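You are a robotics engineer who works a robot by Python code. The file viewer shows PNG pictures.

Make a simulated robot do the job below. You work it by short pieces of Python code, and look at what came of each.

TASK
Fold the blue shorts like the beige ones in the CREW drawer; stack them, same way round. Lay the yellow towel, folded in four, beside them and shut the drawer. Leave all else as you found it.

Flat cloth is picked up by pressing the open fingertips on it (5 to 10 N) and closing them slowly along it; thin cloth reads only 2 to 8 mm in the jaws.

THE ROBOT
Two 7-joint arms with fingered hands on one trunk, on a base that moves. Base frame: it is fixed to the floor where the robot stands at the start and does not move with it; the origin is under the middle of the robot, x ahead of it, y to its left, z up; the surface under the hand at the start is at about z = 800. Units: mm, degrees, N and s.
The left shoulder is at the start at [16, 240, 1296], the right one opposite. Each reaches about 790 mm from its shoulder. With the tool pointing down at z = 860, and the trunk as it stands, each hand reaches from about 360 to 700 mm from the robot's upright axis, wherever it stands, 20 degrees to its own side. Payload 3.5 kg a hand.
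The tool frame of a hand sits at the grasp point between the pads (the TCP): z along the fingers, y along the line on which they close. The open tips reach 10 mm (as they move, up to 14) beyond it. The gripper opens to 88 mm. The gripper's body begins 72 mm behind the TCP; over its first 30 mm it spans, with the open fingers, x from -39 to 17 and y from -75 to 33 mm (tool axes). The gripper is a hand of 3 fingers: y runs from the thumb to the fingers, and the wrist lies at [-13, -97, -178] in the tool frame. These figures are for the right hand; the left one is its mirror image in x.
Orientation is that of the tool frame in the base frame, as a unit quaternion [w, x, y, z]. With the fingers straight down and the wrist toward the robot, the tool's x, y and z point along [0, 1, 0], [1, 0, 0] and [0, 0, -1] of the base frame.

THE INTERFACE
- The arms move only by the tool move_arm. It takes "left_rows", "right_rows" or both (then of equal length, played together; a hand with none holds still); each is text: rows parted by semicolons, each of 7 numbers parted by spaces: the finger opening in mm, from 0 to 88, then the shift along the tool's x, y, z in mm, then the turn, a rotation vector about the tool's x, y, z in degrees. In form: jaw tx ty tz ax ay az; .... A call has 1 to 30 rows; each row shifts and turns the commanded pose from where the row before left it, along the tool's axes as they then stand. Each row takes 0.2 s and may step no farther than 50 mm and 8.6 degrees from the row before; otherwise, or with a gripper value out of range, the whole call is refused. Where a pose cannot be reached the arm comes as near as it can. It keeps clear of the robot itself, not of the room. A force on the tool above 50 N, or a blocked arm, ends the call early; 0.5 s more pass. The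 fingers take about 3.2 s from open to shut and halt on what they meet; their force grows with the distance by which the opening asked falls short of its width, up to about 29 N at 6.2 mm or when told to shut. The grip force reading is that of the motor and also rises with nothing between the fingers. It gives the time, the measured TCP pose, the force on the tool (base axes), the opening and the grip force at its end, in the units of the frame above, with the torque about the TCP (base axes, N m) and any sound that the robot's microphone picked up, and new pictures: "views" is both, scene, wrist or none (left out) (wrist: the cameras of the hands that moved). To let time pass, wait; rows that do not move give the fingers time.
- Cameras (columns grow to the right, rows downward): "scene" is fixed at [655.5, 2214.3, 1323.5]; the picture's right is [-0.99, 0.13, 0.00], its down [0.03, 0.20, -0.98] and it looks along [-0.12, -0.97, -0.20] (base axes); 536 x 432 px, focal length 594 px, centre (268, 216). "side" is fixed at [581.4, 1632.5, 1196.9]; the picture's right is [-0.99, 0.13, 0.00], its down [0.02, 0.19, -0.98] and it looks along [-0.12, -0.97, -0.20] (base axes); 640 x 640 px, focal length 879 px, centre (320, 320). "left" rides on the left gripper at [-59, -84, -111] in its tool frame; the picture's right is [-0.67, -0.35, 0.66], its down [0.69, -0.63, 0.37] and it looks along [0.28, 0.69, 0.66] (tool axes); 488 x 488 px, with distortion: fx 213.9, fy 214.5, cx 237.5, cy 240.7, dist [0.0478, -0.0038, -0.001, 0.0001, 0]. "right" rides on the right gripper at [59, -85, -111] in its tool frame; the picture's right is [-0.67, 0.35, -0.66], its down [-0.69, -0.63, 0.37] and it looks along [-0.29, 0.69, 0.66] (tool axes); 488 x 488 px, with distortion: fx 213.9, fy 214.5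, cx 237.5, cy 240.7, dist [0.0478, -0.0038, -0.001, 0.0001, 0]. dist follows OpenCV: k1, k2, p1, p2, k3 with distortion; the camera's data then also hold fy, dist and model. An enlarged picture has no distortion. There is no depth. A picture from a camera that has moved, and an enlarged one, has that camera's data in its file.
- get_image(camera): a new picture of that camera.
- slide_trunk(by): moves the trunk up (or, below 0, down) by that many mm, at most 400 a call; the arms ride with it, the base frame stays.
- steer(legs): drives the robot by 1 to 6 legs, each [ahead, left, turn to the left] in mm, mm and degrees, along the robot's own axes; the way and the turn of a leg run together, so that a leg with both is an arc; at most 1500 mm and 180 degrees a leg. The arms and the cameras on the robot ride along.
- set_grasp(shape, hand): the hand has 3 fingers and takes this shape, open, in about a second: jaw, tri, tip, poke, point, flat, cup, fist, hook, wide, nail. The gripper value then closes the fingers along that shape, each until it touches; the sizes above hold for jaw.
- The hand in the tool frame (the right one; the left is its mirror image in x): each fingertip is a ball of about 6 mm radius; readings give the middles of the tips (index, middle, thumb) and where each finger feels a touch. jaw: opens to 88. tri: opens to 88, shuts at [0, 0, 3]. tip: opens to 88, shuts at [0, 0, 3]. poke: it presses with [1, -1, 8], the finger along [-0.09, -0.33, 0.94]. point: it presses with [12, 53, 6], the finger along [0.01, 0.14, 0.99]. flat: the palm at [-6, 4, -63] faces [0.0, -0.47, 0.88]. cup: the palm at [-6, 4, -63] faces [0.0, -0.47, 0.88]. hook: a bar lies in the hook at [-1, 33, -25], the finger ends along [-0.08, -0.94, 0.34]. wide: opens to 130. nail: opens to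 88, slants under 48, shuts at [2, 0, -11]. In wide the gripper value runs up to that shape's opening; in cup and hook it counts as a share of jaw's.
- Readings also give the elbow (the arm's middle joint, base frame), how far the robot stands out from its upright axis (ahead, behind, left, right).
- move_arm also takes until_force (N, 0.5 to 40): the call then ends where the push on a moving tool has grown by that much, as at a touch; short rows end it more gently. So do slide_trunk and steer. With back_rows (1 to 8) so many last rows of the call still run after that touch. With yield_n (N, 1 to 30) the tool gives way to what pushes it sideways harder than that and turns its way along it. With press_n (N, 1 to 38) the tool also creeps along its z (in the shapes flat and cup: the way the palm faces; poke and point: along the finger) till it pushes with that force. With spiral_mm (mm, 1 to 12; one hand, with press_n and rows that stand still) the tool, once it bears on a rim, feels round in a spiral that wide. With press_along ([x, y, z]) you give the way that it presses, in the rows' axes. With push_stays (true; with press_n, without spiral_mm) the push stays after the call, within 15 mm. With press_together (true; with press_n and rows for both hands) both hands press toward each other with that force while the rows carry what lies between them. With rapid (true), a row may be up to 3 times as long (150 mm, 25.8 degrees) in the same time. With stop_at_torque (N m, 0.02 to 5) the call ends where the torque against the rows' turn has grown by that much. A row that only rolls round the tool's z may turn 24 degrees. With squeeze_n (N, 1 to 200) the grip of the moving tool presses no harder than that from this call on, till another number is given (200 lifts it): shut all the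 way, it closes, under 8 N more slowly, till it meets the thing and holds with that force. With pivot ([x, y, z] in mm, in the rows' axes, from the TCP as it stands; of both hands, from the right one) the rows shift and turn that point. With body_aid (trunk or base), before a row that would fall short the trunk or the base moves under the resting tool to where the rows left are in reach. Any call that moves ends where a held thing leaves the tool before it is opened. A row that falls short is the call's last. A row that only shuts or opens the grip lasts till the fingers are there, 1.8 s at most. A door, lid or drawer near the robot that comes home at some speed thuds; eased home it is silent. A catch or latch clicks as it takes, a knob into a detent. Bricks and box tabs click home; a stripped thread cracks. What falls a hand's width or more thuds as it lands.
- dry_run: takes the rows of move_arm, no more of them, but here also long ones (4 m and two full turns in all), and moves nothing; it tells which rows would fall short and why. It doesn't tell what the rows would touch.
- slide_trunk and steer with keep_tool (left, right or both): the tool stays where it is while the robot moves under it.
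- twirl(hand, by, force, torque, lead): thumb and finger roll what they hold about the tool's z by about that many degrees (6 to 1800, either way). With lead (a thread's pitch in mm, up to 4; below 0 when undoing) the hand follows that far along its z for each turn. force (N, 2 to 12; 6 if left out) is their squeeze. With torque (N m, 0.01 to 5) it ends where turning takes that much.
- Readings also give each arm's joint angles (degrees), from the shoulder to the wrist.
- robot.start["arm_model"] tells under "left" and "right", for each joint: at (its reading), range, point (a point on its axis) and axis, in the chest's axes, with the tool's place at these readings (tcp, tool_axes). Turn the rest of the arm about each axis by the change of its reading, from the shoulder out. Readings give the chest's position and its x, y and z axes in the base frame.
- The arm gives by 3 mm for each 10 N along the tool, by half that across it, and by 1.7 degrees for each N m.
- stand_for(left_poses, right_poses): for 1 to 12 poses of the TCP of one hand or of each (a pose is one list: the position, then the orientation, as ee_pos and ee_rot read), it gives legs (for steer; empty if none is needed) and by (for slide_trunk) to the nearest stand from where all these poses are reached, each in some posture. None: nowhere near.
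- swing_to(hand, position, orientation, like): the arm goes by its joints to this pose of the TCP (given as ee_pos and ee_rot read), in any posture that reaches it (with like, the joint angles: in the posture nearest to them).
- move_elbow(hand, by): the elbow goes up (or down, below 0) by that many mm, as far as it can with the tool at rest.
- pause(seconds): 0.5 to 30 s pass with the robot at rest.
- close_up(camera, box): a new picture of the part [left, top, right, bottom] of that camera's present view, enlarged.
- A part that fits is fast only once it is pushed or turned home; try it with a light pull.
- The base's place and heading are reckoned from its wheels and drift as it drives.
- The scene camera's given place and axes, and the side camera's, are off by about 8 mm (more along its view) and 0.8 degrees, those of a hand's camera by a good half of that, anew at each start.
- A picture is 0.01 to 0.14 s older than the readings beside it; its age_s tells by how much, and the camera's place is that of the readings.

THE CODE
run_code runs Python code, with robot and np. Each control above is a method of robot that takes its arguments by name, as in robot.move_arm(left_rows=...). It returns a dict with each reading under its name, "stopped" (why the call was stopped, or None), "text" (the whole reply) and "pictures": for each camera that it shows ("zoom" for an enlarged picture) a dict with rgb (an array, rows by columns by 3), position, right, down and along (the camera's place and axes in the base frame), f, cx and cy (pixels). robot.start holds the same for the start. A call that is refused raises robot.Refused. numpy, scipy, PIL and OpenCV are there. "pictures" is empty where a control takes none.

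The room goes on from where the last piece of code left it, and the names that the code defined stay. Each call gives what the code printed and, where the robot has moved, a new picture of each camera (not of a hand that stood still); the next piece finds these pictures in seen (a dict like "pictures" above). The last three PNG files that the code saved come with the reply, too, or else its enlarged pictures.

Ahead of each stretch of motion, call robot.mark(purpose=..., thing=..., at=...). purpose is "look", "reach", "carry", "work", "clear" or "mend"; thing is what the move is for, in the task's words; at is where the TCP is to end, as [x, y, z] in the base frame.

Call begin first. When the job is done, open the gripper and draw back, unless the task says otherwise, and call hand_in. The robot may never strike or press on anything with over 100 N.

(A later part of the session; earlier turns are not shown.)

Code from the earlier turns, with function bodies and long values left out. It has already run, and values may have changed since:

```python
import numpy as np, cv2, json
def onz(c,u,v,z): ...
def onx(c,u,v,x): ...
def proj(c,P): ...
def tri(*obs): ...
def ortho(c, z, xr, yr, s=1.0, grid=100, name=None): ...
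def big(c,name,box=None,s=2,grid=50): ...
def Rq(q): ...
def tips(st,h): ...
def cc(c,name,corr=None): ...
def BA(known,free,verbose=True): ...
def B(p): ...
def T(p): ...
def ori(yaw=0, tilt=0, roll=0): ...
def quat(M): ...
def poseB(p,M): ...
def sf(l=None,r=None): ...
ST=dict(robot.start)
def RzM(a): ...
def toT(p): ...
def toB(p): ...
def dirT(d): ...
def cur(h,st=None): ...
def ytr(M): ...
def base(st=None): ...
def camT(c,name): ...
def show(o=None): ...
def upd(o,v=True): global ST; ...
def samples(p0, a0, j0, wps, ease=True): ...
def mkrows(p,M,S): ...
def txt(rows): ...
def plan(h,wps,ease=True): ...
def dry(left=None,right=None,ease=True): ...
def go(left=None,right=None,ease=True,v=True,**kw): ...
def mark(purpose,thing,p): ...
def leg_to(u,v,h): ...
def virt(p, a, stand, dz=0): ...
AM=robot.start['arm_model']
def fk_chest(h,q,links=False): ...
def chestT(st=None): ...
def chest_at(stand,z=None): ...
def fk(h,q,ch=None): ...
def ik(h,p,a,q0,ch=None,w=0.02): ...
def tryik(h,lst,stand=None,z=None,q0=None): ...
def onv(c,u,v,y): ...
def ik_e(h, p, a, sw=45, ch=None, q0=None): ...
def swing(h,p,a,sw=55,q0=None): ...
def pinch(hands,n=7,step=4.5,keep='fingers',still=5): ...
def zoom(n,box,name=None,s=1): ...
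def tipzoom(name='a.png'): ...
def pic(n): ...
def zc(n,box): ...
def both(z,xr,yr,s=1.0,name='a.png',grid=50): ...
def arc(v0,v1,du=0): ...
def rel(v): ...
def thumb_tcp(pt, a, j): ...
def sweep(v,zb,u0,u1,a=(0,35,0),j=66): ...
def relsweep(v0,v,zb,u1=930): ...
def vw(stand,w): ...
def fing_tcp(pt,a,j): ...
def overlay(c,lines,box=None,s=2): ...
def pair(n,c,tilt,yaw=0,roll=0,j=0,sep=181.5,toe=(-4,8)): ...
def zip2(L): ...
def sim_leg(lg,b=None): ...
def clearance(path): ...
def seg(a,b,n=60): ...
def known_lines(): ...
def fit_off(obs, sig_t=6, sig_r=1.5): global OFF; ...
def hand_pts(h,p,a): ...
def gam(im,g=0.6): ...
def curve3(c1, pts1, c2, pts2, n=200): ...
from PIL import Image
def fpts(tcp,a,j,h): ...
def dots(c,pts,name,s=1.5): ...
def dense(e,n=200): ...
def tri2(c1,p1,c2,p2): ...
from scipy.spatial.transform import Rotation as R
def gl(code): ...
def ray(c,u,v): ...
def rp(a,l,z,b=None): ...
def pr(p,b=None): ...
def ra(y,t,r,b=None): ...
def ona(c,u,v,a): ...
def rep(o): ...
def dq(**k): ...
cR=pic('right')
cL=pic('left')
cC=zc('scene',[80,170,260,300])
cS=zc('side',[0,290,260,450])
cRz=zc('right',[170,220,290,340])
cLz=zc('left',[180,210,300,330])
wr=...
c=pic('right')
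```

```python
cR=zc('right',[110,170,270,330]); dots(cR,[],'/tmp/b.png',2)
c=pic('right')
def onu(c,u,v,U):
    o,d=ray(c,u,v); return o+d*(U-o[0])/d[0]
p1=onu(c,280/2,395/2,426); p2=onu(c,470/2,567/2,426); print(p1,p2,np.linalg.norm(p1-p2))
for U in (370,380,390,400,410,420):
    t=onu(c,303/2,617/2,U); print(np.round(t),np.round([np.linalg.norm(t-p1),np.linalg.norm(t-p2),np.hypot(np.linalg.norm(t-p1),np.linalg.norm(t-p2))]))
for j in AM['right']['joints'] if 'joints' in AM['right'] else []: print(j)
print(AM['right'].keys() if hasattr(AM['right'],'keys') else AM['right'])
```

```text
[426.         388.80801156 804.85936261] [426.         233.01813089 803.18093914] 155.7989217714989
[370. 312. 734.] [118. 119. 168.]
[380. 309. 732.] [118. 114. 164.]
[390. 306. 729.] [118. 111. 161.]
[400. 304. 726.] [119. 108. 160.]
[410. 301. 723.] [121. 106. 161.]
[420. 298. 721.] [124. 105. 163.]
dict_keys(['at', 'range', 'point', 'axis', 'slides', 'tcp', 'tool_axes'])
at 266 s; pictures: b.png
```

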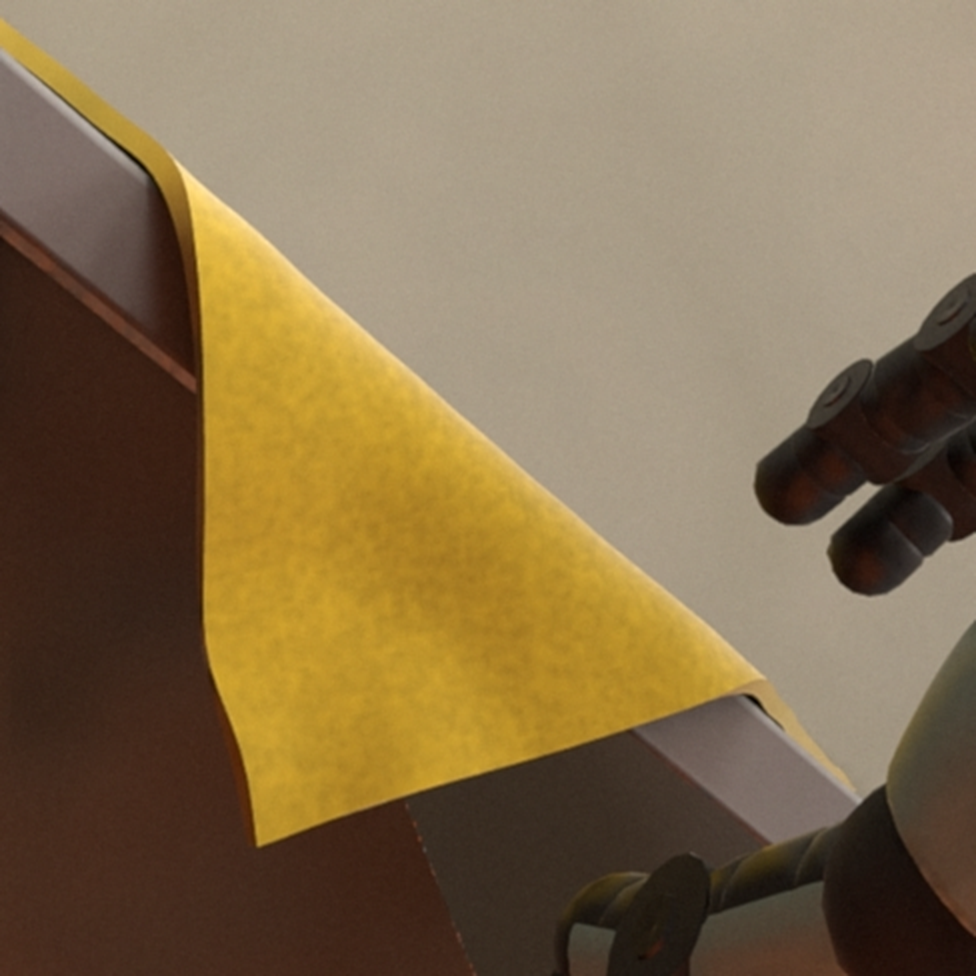

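```python
print(AM['right']['range'])
chain=[(3,(380,302,845),(-10,30,0),30),(3,(442,302,815),(-10,5,0),20),(1,(490,302,812),(-10,5,0),20),(2,(440,302,845),(-5,25,0),30),(3,(375,302,805),(0,54,0),44),(1,(410,302,808),(0,54,0),0),
 (3,rp(430,-170,880),ra(20,42,15),0),(3,rp(560,-170,930),ra(0,15,25),0),(3,rp(680,-170,820),ra(0,-12,25),0)]
print(dq(right=chain))
for w in chain:
    r=ik_e('right',np.array(w[1],float),w[2],45)
    print(w[1:3], [np.round(x).tolist() if hasattr(x,'shape') else x for x in r] if isinstance(r,tuple) else np.round(r))
```

```text
[[-66.0, 170.0], [-23.0, 147.0], [-147.0, 147.0], [2.0, 144.0], [-164.0, 164.0], [-164.0, 164.0], [-172.0, 172.0]]
OK
((380, 302, 845), (-10, 30, 0)) [[-2.0, 38.0, -19.0, 130.0, 33.0, -43.0, 22.0], 0.0, 0.0, [[98.0, 528.0, 1153.0], [53.0, 477.0, 1153.0], [7.0, 443.0, 1083.0], [-75.0, 351.0, 909.0], [19.0, 330.0, 906.0], [208.0, 320.0, 951.0], [257.0, 311.0, 929.0]]]
((442, 302, 815), (-10, 5, 0)) [[25.0, 35.0, -31.0, 117.0, 50.0, -81.0, 43.0], 0.0, 0.0, [[98.0, 528.0, 1153.0], [61.0, 472.0, 1153.0], [49.0, 416.0, 1083.0], [51.0, 283.0, 917.0], [147.0, 280.0, 924.0], [330.0, 309.0, 984.0], [366.0, 303.0, 943.0]]]
((490, 302, 812), (-10, 5, 0)) [[33.0, 31.0, -35.0, 107.0, 49.0, -78.0, 43.0], 0.0, 0.0, [[98.0, 528.0, 1153.0], [63.0, 470.0, 1154.0], [65.0, 413.0, 1085.0], [98.0, 278.0, 923.0], [194.0, 276.0, 928.0], [378.0, 309.0, 981.0], [414.0, 303.0, 940.0]]]
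((440, 302, 845), (-5, 25, 0)) [[14.0, 37.0, -26.0, 122.0, 41.0, -52.0, 25.0], 0.0, 0.0, [[98.0, 528.0, 1153.0], [57.0, 474.0, 1153.0], [30.0, 426.0, 1081.0], [-5.0, 305.0, 909.0], [90.0, 293.0, 912.0], [277.0, 304.0, 965.0], [325.0, 299.0, 939.0]]]
((375, 302, 805), (0, 54, 0)) [[-9.0, 31.0, -16.0, 108.0, -51.0, 26.0, 61.0], 0.0, 0.0, [[98.0, 528.0, 1153.0], [51.0, 479.0, 1153.0], [4.0, 459.0, 1079.0], [-83.0, 401.0, 894.0], [-6.0, 358.0, 856.0], [174.0, 289.0, 831.0], [229.0, 289.0, 832.0]]]
((410, 302, 808), (0, 54, 0)) [[-2.0, 32.0, -22.0, 105.0, -43.0, 19.0, 58.0], 0.0, 0.0, [[98.0, 528.0, 1153.0], [53.0, 477.0, 1153.0], [12.0, 449.0, 1078.0], [-59.0, 374.0, 892.0], [22.0, 339.0, 856.0], [209.0, 289.0, 834.0], [264.0, 289.0, 835.0]]]
(array([384.13265496, 281.34268059, 880.        ]), (np.float64(-20.67169182537262), 42, 15)) [[-5.0, 36.0, -12.0, 127.0, 48.0, -25.0, 8.0], 0.0, 0.0, [[98.0, 528.0, 1153.0], [52.0, 478.0, 1153.0], [4.0, 449.0, 1082.0], [-85.0, 367.0, 907.0], [4.0, 332.0, 902.0], [191.0, 292.0, 940.0], [244.0, 284.0, 931.0]]]
(array([482.7319904, 196.6185928, 930.       ]), (np.float64(-40.67169182537262), 15, 25)) [[31.0, 39.0, -16.0, 112.0, 55.0, -71.0, 64.0], 0.0, 0.0, [[98.0, 528.0, 1153.0], [62.0, 471.0, 1154.0], [54.0, 407.0, 1090.0], [61.0, 250.0, 947.0], [150.0, 225.0, 970.0], [325.0, 218.0, 1056.0], [369.0, 205.0, 1026.0]]]
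(array([573.74676158, 118.41174254, 820.        ]), (np.float64(-40.67169182537262), -12, 25)) [[63.0, 25.0, -26.0, 39.0, 78.0, -68.0, 36.0], 0.0, 0.0, [[98.0, 528.0, 1153.0], [70.0, 467.0, 1161.0], [111.0, 400.0, 1116.0], [231.0, 248.0, 1026.0], [300.0, 187.0, 1001.0], [470.0, 93.0, 993.0], [500.0, 92.0, 947.0]]]
at 266 s; pictures: scene, side
```

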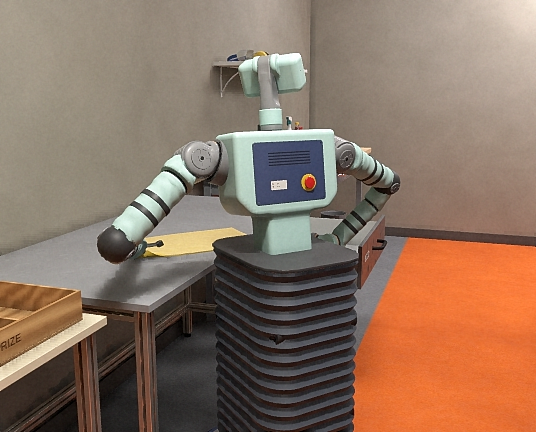

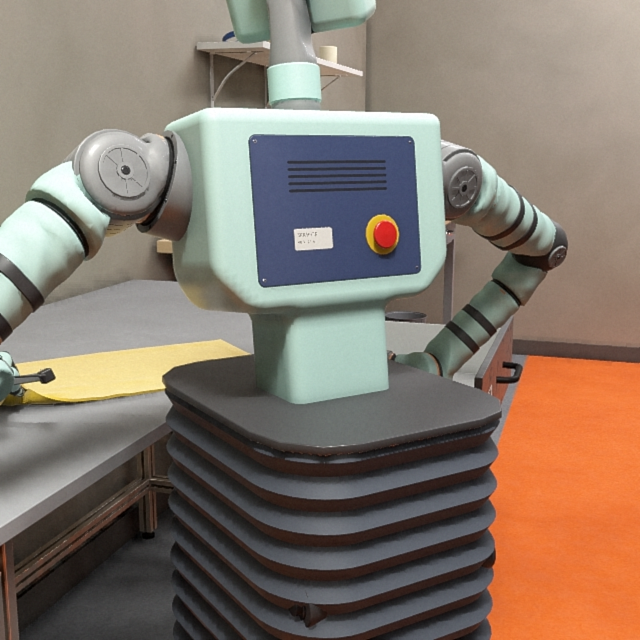

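```python
q=np.array(ST['right_joint angles'],float); print(q)
r=fk('right',q); print([np.round(x,2) if hasattr(x,'shape') else np.round(x) for x in r])
prev=(np.array(cur('right')[0]),np.array(cur('right')[1]))
for n,p,a,j in chain:
    for f_ in np.linspace(0,1,5)[1:]:
        pp=prev[0]+(np.array(p,float)-prev[0])*f_; aa=prev[1]+(np.array(a,float)-prev[1])*f_
        r=ik('right',pp,tuple(aa),q); q=np.array(r[0])
    prev=(np.array(p,float),np.array(a,float))
    print(np.round(p),np.round(a),np.round(q),[np.round(x,1) for x in r[1:3]])
```

```text
[ 21.9  71.6 -80.6 111.2 -89.8 -65.3 172.4]
[array([302.26, 299.61, 798.58]), array([[ 0.06,  0.56,  0.83],
       [ 1.  , -0.06, -0.03],
       [ 0.03,  0.83, -0.56]]), array([[  97.58,  527.95, 1152.65],
       [  59.62,  472.28, 1153.14],
       [  16.71,  397.55, 1126.04],
       [ -69.6 ,  224.47, 1037.46],
       [ -20.47,  233.38,  955.56],
       [ 100.27,  298.92,  817.99],
       [ 155.08,  295.38,  820.72]])]
Traceback (most recent call last):
  File "code101", line 7, in <module>
    r=ik('right',pp,tuple(aa),q); q=np.array(r[0])
  File "code17", line 30, in ik
    s=least_squares(res,q0,bounds=(rg[:,0]+2,rg[:,1]-2));r=res(s.x)
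  File "code17", line 29, in res
    P,M,_=fk(h,q,ch);return np.r_[P-p,np.degrees(R.from_matrix(Mt.T@M).as_rotvec())*3,w*(q-q0)]
                                                 ~~~~~~~~~~~~~^^^^^^^^
ValueError: Non-positive determinant (left-handed or null coordinate frame) in rotation matrix 0: [[-0.15141695  0.0180236   0.0496661 ]
 [ 1.02523747  1.36406577  0.20206355]
 [ 0.13711188 -0.03369217 -0.04002067]].
at 266 s; pictures: none, as the robot has not moved
```

```python
from scipy.optimize import least_squares
def ik2(h,p,a,q0,w=0.02,ch=None):
    Mt=ori(*a); rg=np.array(AM[h]['range']); q0=np.clip(np.array(q0,float),rg[:,0]+1.1,rg[:,1]-1.1)
    def res(q):
        P,M,_=fk(h,q,ch)
        U,_,Vt=np.linalg.svd(M); M=U@Vt
        return np.r_[P-p,np.degrees(R.from_matrix(Mt.T@M).as_rotvec())*3,w*(q-q0)]
    s=least_squares(res,q0,bounds=(rg[:,0]+1,rg[:,1]-1)); r=res(s.x)
    return s.x,np.linalg.norm(r[:3]),np.linalg.norm(r[3:6])/3
q=np.array(ST['right_joint angles'],float)
print(np.linalg.det(fk('right',q)[1]), fk('right',q)[1]@fk('right',q)[1].T)
prev=(np.array(cur('right')[0]),np.array(cur('right')[1]))
print(prev)
```

```text
0.9999498903320034 [[ 9.99936020e-01 -7.98866707e-05  1.06134200e-05]
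 [-7.98866707e-05  1.00001779e+00  5.38840725e-05]
 [ 1.06134200e-05  5.38840725e-05  9.99945981e-01]]
(array([301.35246397, 298.09828145, 797.        ]), array([[ 0.06334164,  0.55876133,  0.82690605],
       [ 0.9974936 , -0.06162665, -0.03476609],
       [ 0.0315335 ,  0.82703563, -0.56126438]]))
at 266 s; pictures: none, as the robot has not moved
```

```python
def follow(h,chain,q=None,start=None):
    q=np.array(ST[h+'_joint angles'],float) if q is None else np.array(q,float)
    prev=(np.array(cur(h)[0]),np.array(ytr(cur(h)[1]))) if start is None else (np.array(start[0],float),np.array(start[1],float))
    for n,p,a,j in chain:
        p=prev[0] if p is None else np.array(p,float); a=prev[1] if a is None else np.array(a,float)
        for f_ in np.linspace(0,1,6)[1:]:
            q,e1,e2=ik2(h,prev[0]+(p-prev[0])*f_,tuple(prev[1]+(a-prev[1])*f_),q)
        prev=(p,a); print(np.round(p),np.round(a),np.round(q),round(e1,1),round(e2,1),'elb',np.round(fk(h,q)[2][3]))
    return q
follow('right',chain)
q0=np.array(ST['right_joint angles'],float)
q1=np.array(ik_e('right',np.array((395,302,860.)),(-10,20,0),50)[0]); print(np.round(q1))
for f_ in np.linspace(0,1,9):
    P,M,J=fk('right',q0+(q1-q0)*f_); print(np.round(P),np.round(ytr(M)),np.round(J[5]))
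```

```text
[380. 302. 845.] [-10.  30.   0.] [ 49.  74. -86. 132. -20. -51. 117.] 0.0 0.0 elb [-1.000e+00  1.810e+02  1.091e+03]
[442. 302. 815.] [-10.   5.   0.] [ 77.  59. -99. 118.  32. -50.  96.] 0.0 0.0 elb [ 127.  171. 1133.]
[490. 302. 812.] [-10.   5.   0.] [ 81.  52. -99. 109.  37. -47.  93.] 0.0 0.0 elb [ 168.  181. 1130.]
[440. 302. 845.] [-5. 25.  0.] [ 60.  67. -87. 124.  -4. -43. 104.] 0.0 0.0 elb [  56.  172. 1094.]
[375. 302. 805.] [ 0. 54.  0.] [ 31.  66. -80. 109. -87. -53. 165.] 0.0 0.0 elb [ -25.  212. 1023.]
[410. 302. 808.] [ 0. 54.  0.] [ 34.  62. -79. 107. -84. -50. 161.] 0.0 0.0 elb [  -2.  211. 1012.]
[384. 281. 880.] [-21.  42.  15.] [ 38.  77. -75. 129. -46. -46. 144.] 0.0 0.0 elb [ -36.  193. 1086.]
[483. 197. 930.] [-41.  15.  25.] [ 80.  73. -90. 113.  27. -37. 122.] 0.0 0.0 elb [  69.  164. 1175.]
[574. 118. 820.] [-41. -12.  25.] [ 78.  36. -84.  40. 123. -45.  31.] 0.0 0.0 elb [ 232.  220. 1091.]
[ 11.  43. -24. 132.  40. -63.  39.]
[302. 300. 799.] [-6. 56.  3.] [100. 299. 818.]
[333. 266. 811.] [-14.  56.  -3.] [136. 309. 831.]
[352. 240. 816.] [-21.  52.  -6.] [168. 318. 848.]
[363. 225. 816.] [-27.  46.  -8.] [194. 324. 869.]
[370. 222. 814.] [-29.  38.  -9.] [215. 327. 893.]
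[376. 232. 814.] [-29.  30.  -8.] [231. 328. 918.]
[383. 251. 820.] [-25.  24.  -6.] [241. 326. 944.]
[389. 275. 835.] [-19.  20.  -3.] [245. 322. 970.]
[395. 302. 860.] [-10.  20.  -0.] [243. 316. 994.]
at 266 s; pictures: none, as the robot has not moved
```

```python
wr=[(5,(375,301,838),(-8,32,0),36),(5,(452,303,816),(-8,3,0),24)]
mark('work','yellow towel corner: shorten its overhang',(496,303,812))
o=go(right=wr)
o=go(right=[(2,None,None,24),(4,cur('right')[0]+np.array([44,0,0]),None,24)],ease=None,press_n=4)
p_=cur('right')[0]
wr=[(2,p_+np.array([-6,0,22]),(-8,8,0),28),(4,(410,303,838),(-4,32,0),40),(4,(362,303,803),(0,52,0),46)]
mark('reach','yellow towel corner (new grip, thumb under)',wr[-1][1])
o=go(right=wr)
cR=zc('right',[90,150,290,350]); dots(cR,[],'/tmp/b.png',2)
c=zc('scene',[80,170,260,300]); dots(c,[],'/tmp/c.png',1.8)
```

```text
t 268.8 stopped None base [168.8 690.5 -40.7] chest [ 180.  683. 1157.] pitch 7.6 trunk [-233.0, 221.0]
  left [664.4 623.8 820.2] [-40.9  33.2 -24.9] w 1.0 gf 28.6 F [ 2.5 -0.2  2.4] elb [ 477. 1052.  968.] q [-12, 52, -15, 119, -4, -12, 75]
  right [452.  303.6 817.5] [-8.2  3.1  0. ] w 23.1 gf 0.0 F [-0.7 -0.4  0.8] elb [ 130.  171. 1130.] q [77, 58, -96, 116, 39, -49, 88]
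  > right joints allow a turn about the tool's z of: [70.0, -250.0]
t 270.5 stopped None base [168.8 690.5 -40.7] chest [ 180.  683. 1157.] pitch 7.6 trunk [-233.0, 221.0]
  left [664.4 623.8 820.3] [-40.9  33.1 -25. ] w 1.0 gf 29.4 F [ 2.2 -0.5  2.7] elb [ 477. 1052.  968.] q [-12, 52, -15, 119, -4, -12, 75]
  right [497.2 303.9 814.4] [-8.   3.2 -0. ] w 23.1 gf 0.1 F [-0.8  1.2  0.8] elb [ 168.  182. 1125.] q [80, 51, -96, 107, 44, -47, 85]
  > right joints allow a turn about the tool's z of: [80.0, -240.0]
t 272.9 stopped None base [168.8 690.5 -40.7] chest [ 179.  683. 1156.] pitch 7.6 trunk [-233.0, 221.0]
  left [664.1 623.3 820.5] [-40.9  33.2 -24.9] w 1.0 gf 29.2 F [ 2.4 -0.3  2. ] elb [ 478. 1053.  968.] q [-12, 52, -15, 119, -4, -12, 75]
  right [360.8 302.7 802.2] [-0.2 51.8  0. ] w 45.2 gf 0.0 F [ 2.4 -1.4 -0.8] elb [ -68.  239. 1005.] q [17, 65, -63, 112, -98, -40, 163]
  > right joints allow a turn about the tool's z of: [150.0, -190.0]
at 274 s; pictures: scene, right, side, b.png, c.png
```

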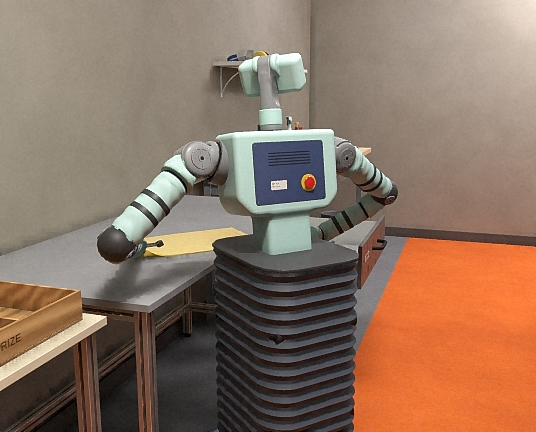

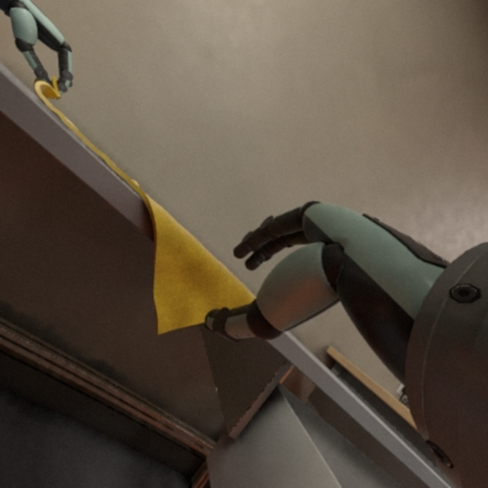

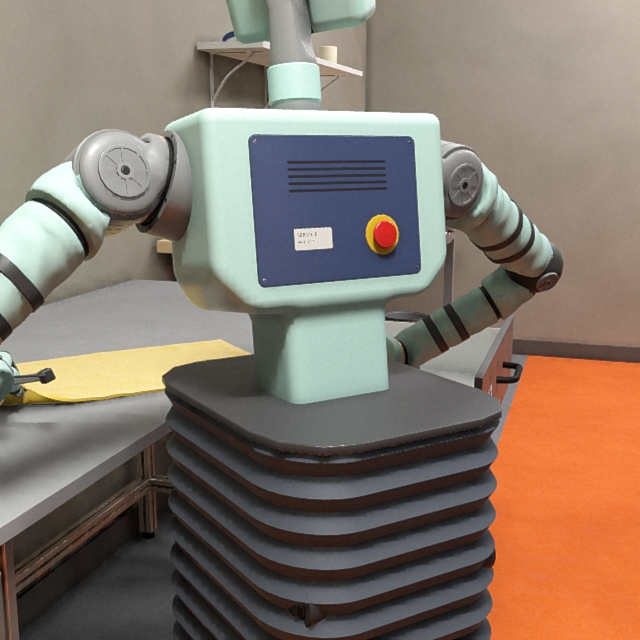

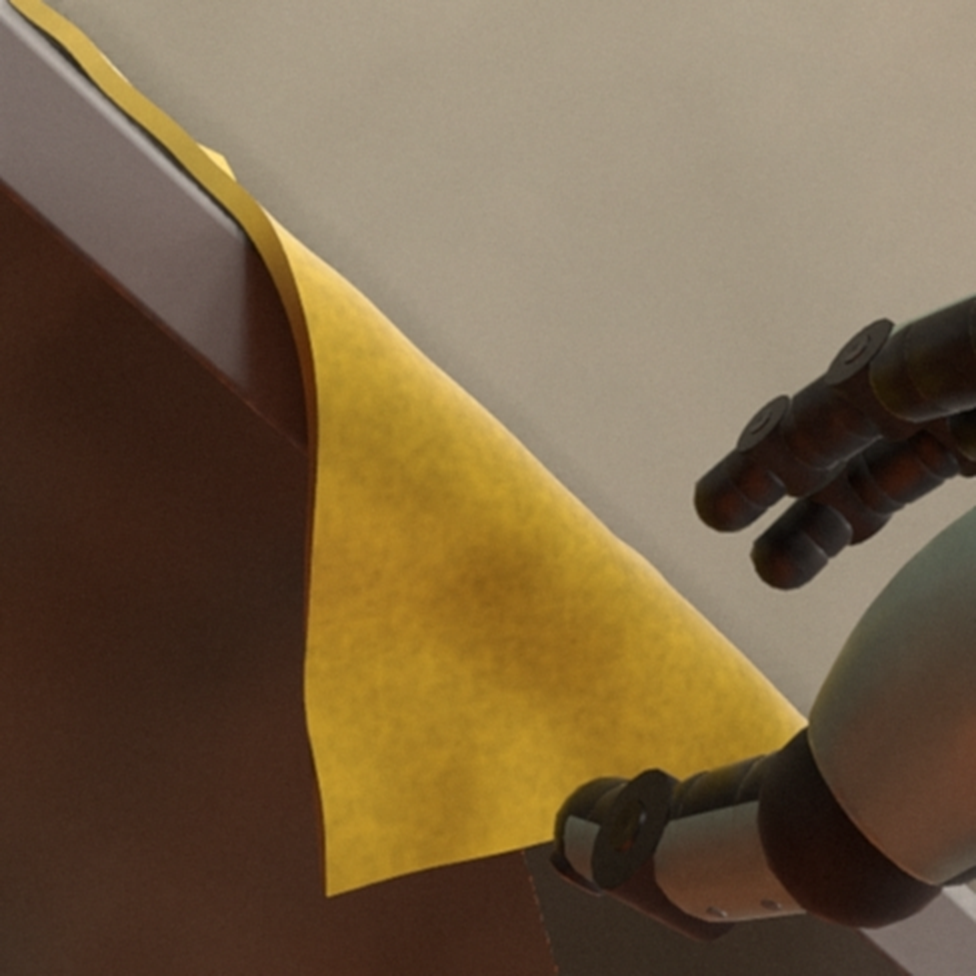

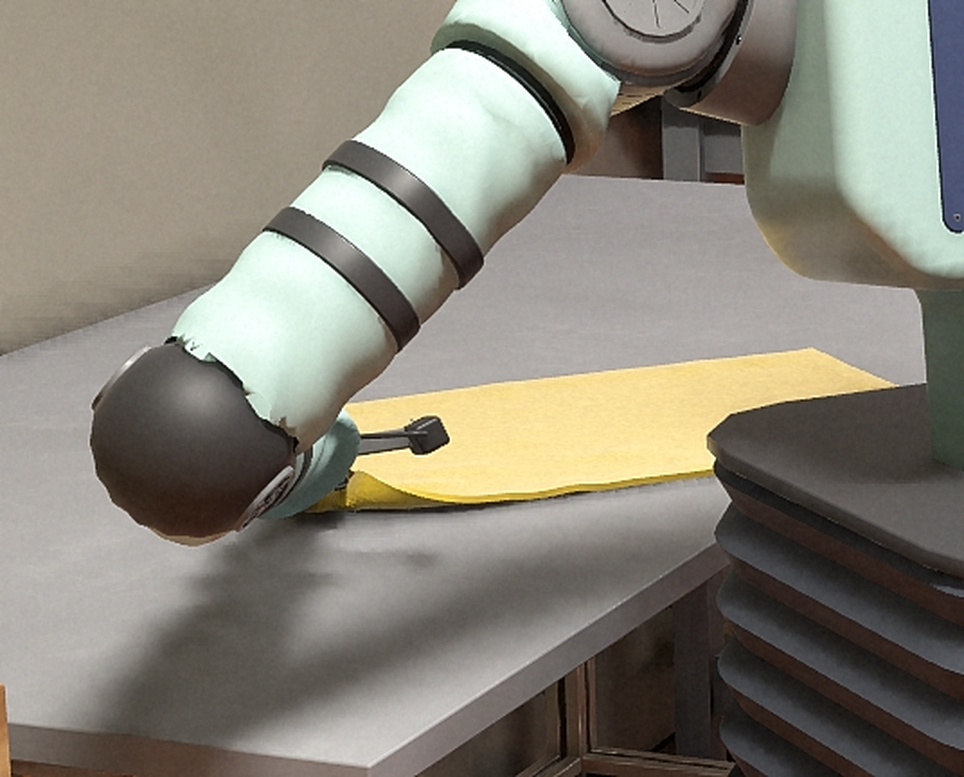

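```python
print(tri2(cR,(328/2,896/2),c_prev,(303/2,617/2)) if 'c_prev' in globals() else '')
for U in (380,390,400,410,420):
    print(np.round(onu(cR,328/2,896/2,U),1))
print([np.round(toT(p),1) for p in tips(ST,'right')])
```

```text
[380.  311.9 738.2]
[390.  308.6 734.1]
[400.  305.3 729.9]
[410.  302.  725.8]
[420.  298.7 721.7]
[array([382.6, 307.4, 822.8]), array([382. , 292.8, 822.5]), array([344.2, 301.9, 777.4])]
at 274 s; pictures: none, as the robot has not moved
```

```python
wr=[(4,(405,302,838),(-5,30,0),34),(4,(452,302,816),(-8,3,0),24)]
mark('mend','yellow towel corner: shorten its overhang',(508,302,811))
o=go(right=wr)
o=go(right=[(3,(452,302,808),None,24)],ease=None,until_force=6)
print(ST.get('right_touch'))
```

```text
t 276.1 stopped None base [168.8 690.5 -40.7] chest [ 180.  683. 1156.] pitch 7.6 trunk [-233.0, 221.0]
  left [664.  623.7 820.4] [-40.9  33.2 -24.9] w 1.0 gf 29.0 F [1.7 0.5 2.8] elb [ 477. 1052.  968.] q [-12, 52, -15, 119, -4, -12, 75]
  right [451.9 302.5 817.2] [-8.   3.  -0.2] w 25.1 gf 0.0 F [-0.  -0.7  0.9] elb [ 118.  172. 1109.] q [71, 58, -89, 116, 42, -52, 82]
  > right joints allow a turn about the tool's z of: [70.0, -320.0]
t 277.3 stopped stopped in row 3 (right hand): the force on the tool changed by as much as was asked; the commanded pose now lies on the row's line, as far along as the tool got base [168.8 690.5 -40.7] chest [ 180.  683. 1156.] pitch 7.6 trunk [-233.0, 221.0]
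  left [664.3 623.9 820.4] [-40.9  33.2 -24.9] w 1.0 gf 28.7 F [1.8 0.2 3. ] elb [ 478. 1053.  968.] q [-12, 52, -15, 119, -4, -12, 75]
  right [452.5 302.2 813.5] [-7.9  3.  -0.2] w 23.8 gf 0.1 F [ 0.1 -0.   3.7] elb [ 119.  172. 1106.] q [71, 58, -89, 115, 42, -52, 82]
  > right joints allow a turn about the tool's z of: [80.0, -320.0]
  > stopped in row 3 (right hand): the force on the tool changed by as much as was asked; the commanded pose now lies on the row's line, as far along as the tool got
None
at 277 s; pictures: scene, right, side
```

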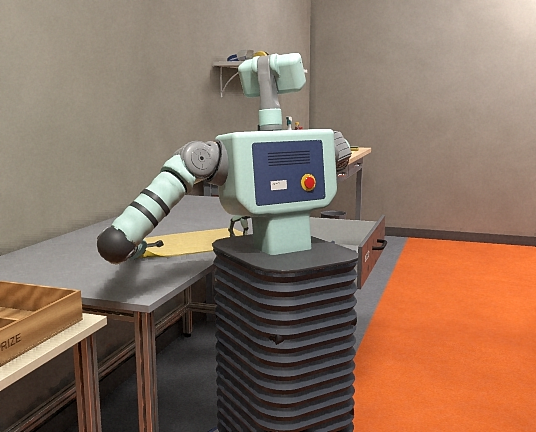

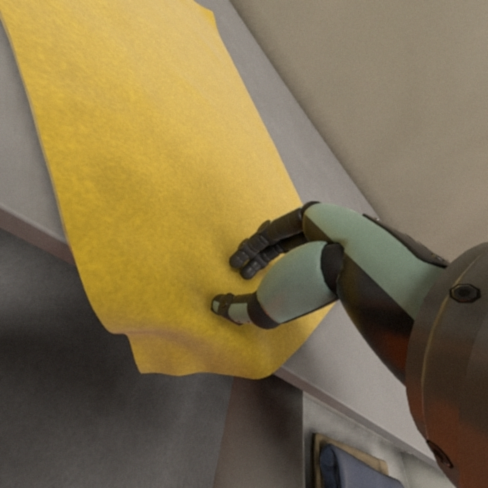

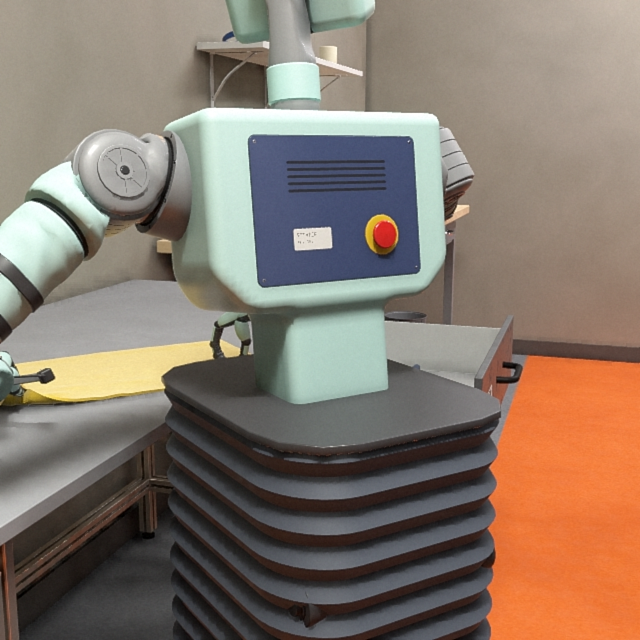

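```python
o=go(right=[(6,cur('right')[0]+np.array([56,0,-0.5]),None,24)],ease=None,press_n=6)
c=pic('right'); Image.fromarray(c['rgb']).resize((976,976),Image.LANCZOS).save('/tmp/right.png')
```

```text
t 279.1 stopped None base [168.8 690.5 -40.7] chest [ 180.  683. 1156.] pitch 7.6 trunk [-233.0, 221.0]
  left [664.3 624.  820.3] [-40.9  33.1 -25. ] w 1.0 gf 28.7 F [1.4 0.3 3.8] elb [ 477. 1052.  968.] q [-12, 52, -15, 119, -4, -12, 75]
  right [508.  303.1 812. ] [-7.9  3.  -0.2] w 22.4 gf 8.3 F [0.3 0.9 0.1] elb [ 166.  185. 1101.] q [74, 49, -88, 104, 48, -50, 78]
  > right joints allow a turn about the tool's z of: [80.0, -30.0]
at 279 s; pictures: scene, right, side, right.png
```

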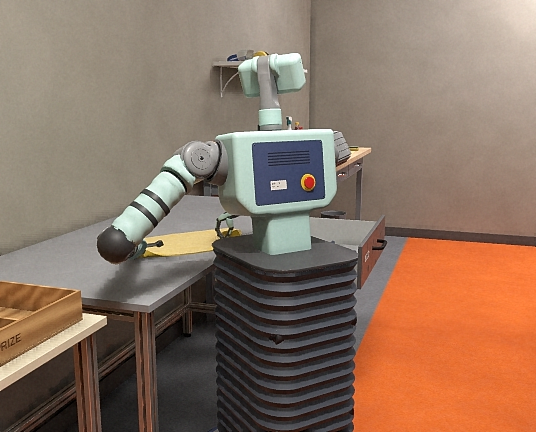

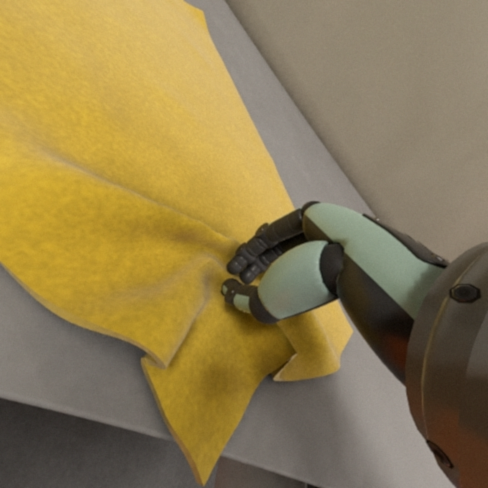

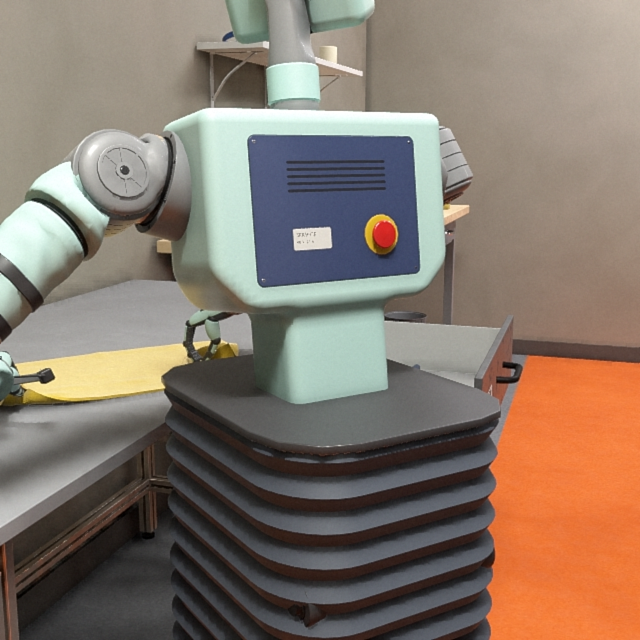

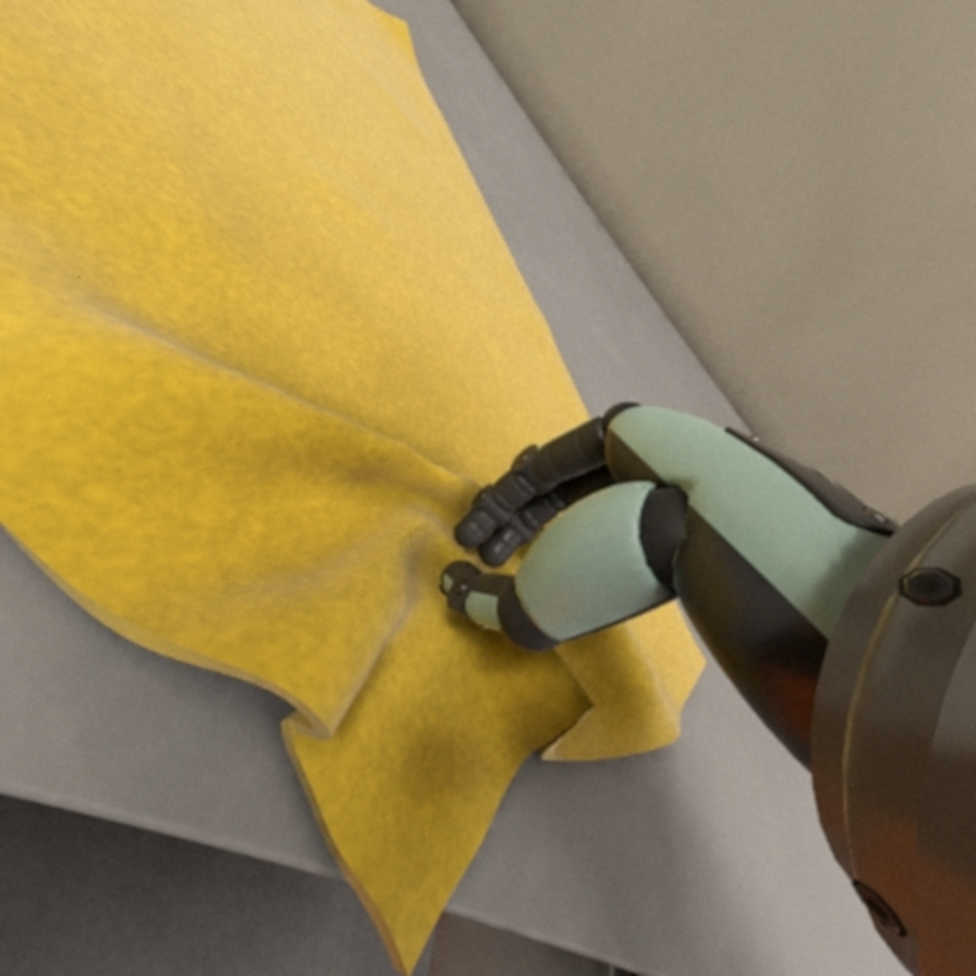

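```python
cPrev=pic('right')
print(onz(cPrev,340/2,878/2,803),onz(cPrev,443/2,910/2,803),[np.round(onz(cPrev,408/2,974/2,z)) for z in (803,795,788)])
tipv=onz(cPrev,408/2,974/2,795)[1]
p_=cur('right')[0]
wr=[(2,p_+np.array([-6,0,26]),(-8,8,0),28),(4,(420,tipv,842),(-4,30,0),40),(4,(378,tipv,808),(0,52,0),46)]
mark('reach','yellow towel corner (new grip, thumb under)',wr[-1][1])
o=go(right=wr)
cR=zc('right',[120,180,290,350]); dots(cR,[],'/tmp/b.png',2)
```

```text
[426.02107188 306.80721324 803.        ] [426.21070823 275.46866488 803.        ] [array([415., 282., 803.]), array([414., 276., 795.]), array([414., 270., 788.])]
t 282.3 stopped None base [168.7 690.5 -40.8] chest [ 179.  683. 1156.] pitch 7.6 trunk [-233.0, 221.0]
  left [664.  623.5 820.3] [-40.9  33.2 -24.9] w 1.0 gf 28.8 F [1.8 0.3 3.7] elb [ 478. 1052.  968.] q [-12, 52, -15, 119, -4, -12, 75]
  right [378.  274.5 806.6] [ 0.2 52.2 -0. ] w 45.2 gf 0.1 F [ 0.4 -0.8 -2.3] elb [-72. 396. 888.] q [-6, 29, -11, 106, -66, 30, 74]
  > right joints allow a turn about the tool's z of: [130.0, -200.0]
at 282 s; pictures: scene, right, side, b.png
```

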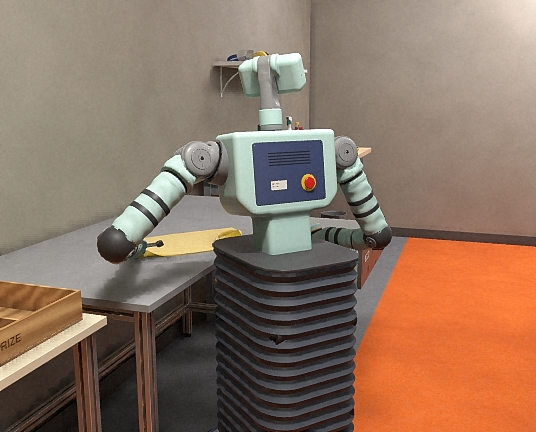

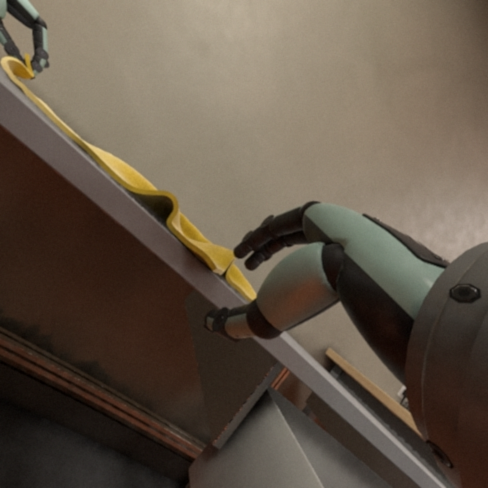

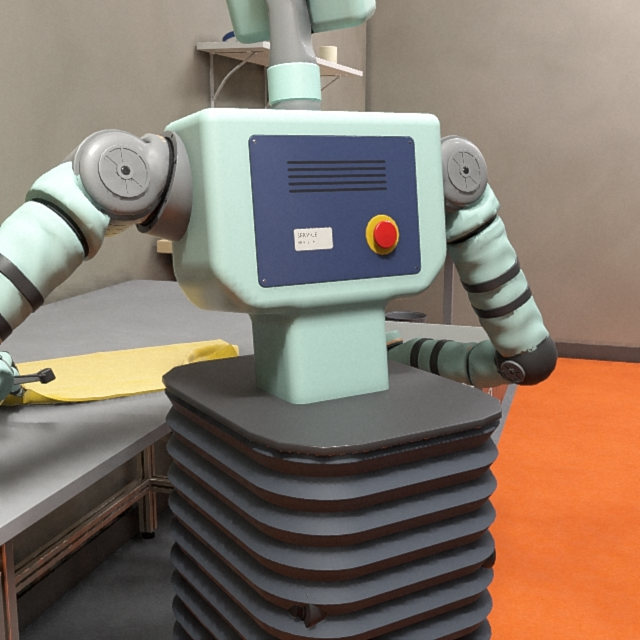

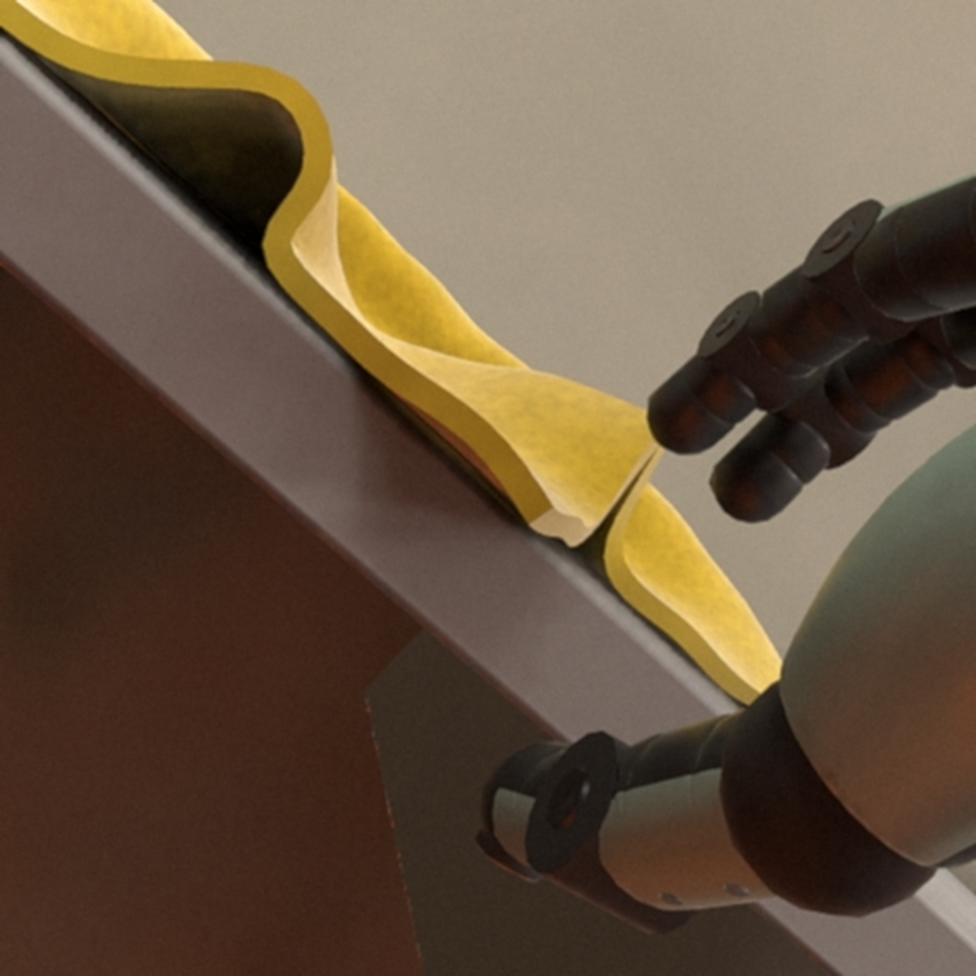

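```python
print('tip',tri2(cR,(552/2,515/2),cPrev,(408/2,974/2)))
print('left kink',tri2(cR,(280/2,240/2),cPrev,(288/2,728/2)))
for U in (405,410,415,420): print(np.round(onu(cR,552/2,515/2,U),1))
print('table edge top',onu(cR,400/2,410/2,428),onu(cR,100/2,120/2,428),onu(cR,680/2,670/2,428), 'bottom',onu(cR,400/2,605/2,428))
print([np.round(onz(cPrev,u/2,v/2,800),1) for u,v in ((0,797),(200,843),(480,920),(600,962))])
Image.fromarray(ortho(cPrev,804,(390,560),(200,400),4,20)).save('/tmp/a.png') if isinstance(ortho(cPrev,804,(390,560),(200,400),4,20),np.ndarray) else ortho(cPrev,804,(390,560),(200,400),4,20,'/tmp/a.png')
```

```text
tip (array([414.78475234, 280.41358513, 803.51642856]), np.float64(3.353893978192019))
left kink (array([446.26355651, 334.21440145, 806.26638352]), np.float64(0.3218594496803825))
[405.  282.1 804.7]
[410.  280.6 804.6]
[415.  279.  804.5]
[420.  277.4 804.5]
table edge top [428.         304.04299356 800.21150502] [428.         362.53898283 801.44421545] [428.         239.97002376 800.11954207] bottom [428.         282.80164226 778.43791326]
[array([424.3, 371.7, 800. ]), array([425.1, 338.1, 800. ]), array([426.6, 259.5, 800. ]), array([426.7, 206.3, 800. ])]
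at 282 s; pictures: a.png
```

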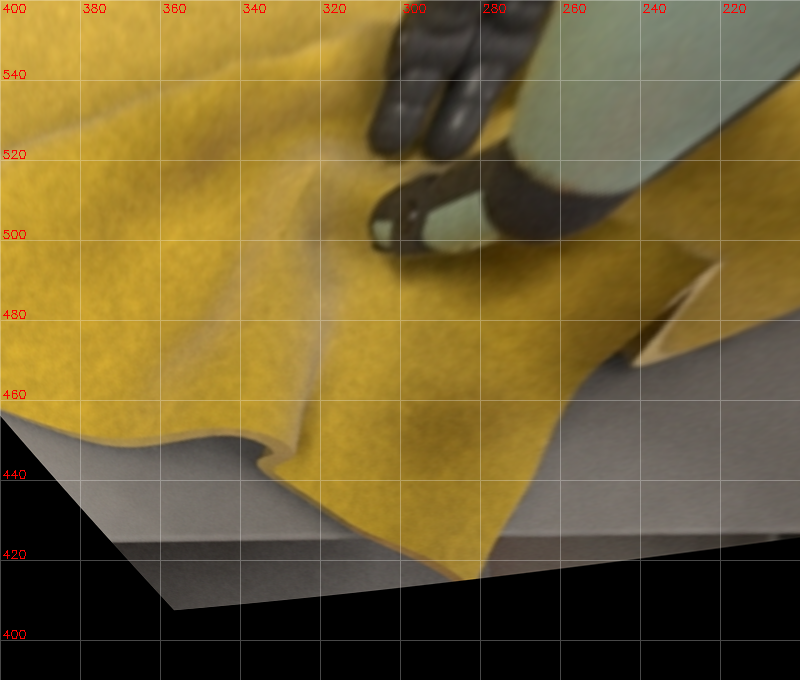

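```python
aG=(10,52,0)
dn=(ori(*aG).T@np.array([0,0,-1.])).tolist()
wr=[(3,fing_tcp((428,287,823),aG,36),aG,36),(2,fing_tcp((442,290,812),aG,30),aG,30)]
mark('reach','yellow towel corner',fing_tcp((428,289,810),aG,3))
o=go(right=wr)
print([np.round(toT(p),1) for p in tips(ST,'right')])
o=go(right=[(2,cur('right')[0]+np.array([0,0,-1.5]),None,30),(3,cur('right')[0]+np.array([-14,-1,-2]),None,30)],ease=None,press_n=5,press_along=dn)
print([np.round(toT(p),1) for p in tips(ST,'right')])
cR=zc('right',[140,200,290,350]); dots(cR,[],'/tmp/b.png',2)
```

```text
t 283.8 stopped None base [168.8 690.5 -40.7] chest [ 180.  683. 1156.] pitch 7.6 trunk [-233.0, 221.0]
  left [664.4 623.6 820.1] [-40.9  33.2 -24.9] w 1.0 gf 28.8 F [1.9 0.4 4.2] elb [ 478. 1052.  968.] q [-12, 52, -15, 119, -4, -12, 75]
  right [428.  287.4 797.5] [ 9.9 52.2 -0. ] w 27.7 gf 0.1 F [-1.5 -1.  -2.9] elb [-24. 360. 883.] q [5, 29, -16, 96, -66, 37, 72]
  > right_touch: [-, -, [-0.9, -18.3, 8.5]]
  > right joints allow a turn about the tool's z of: [160.0, -200.0]
[array([443.4, 294.9, 811.7]), array([444.1, 280.9, 812.1]), array([417.2, 285.1, 778.1])]
t 285.3 stopped None base [168.8 690.5 -40.7] chest [ 179.  684. 1156.] pitch 7.5 trunk [-233.0, 221.0]
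  left [664.2 624.1 820.2] [-40.9  33.1 -25. ] w 1.0 gf 29.2 F [2.  0.7 3.8] elb [ 478. 1052.  968.] q [-12, 52, -15, 119, -4, -12, 75]
  right [414.3 287.4 791.6] [10.2 52.6 -0.3] w 30.4 gf 0.0 F [2.  1.  4.2] elb [-33. 365. 883.] q [3, 29, -15, 96, -65, 40, 68]
  > right joints allow a turn about the tool's z of: [160.0, -200.0]
[array([430.1, 295.9, 807.8]), array([434. , 281.7, 808.2]), array([403.8, 285.3, 773.3])]
at 285 s; pictures: scene, right, side, b.png
```

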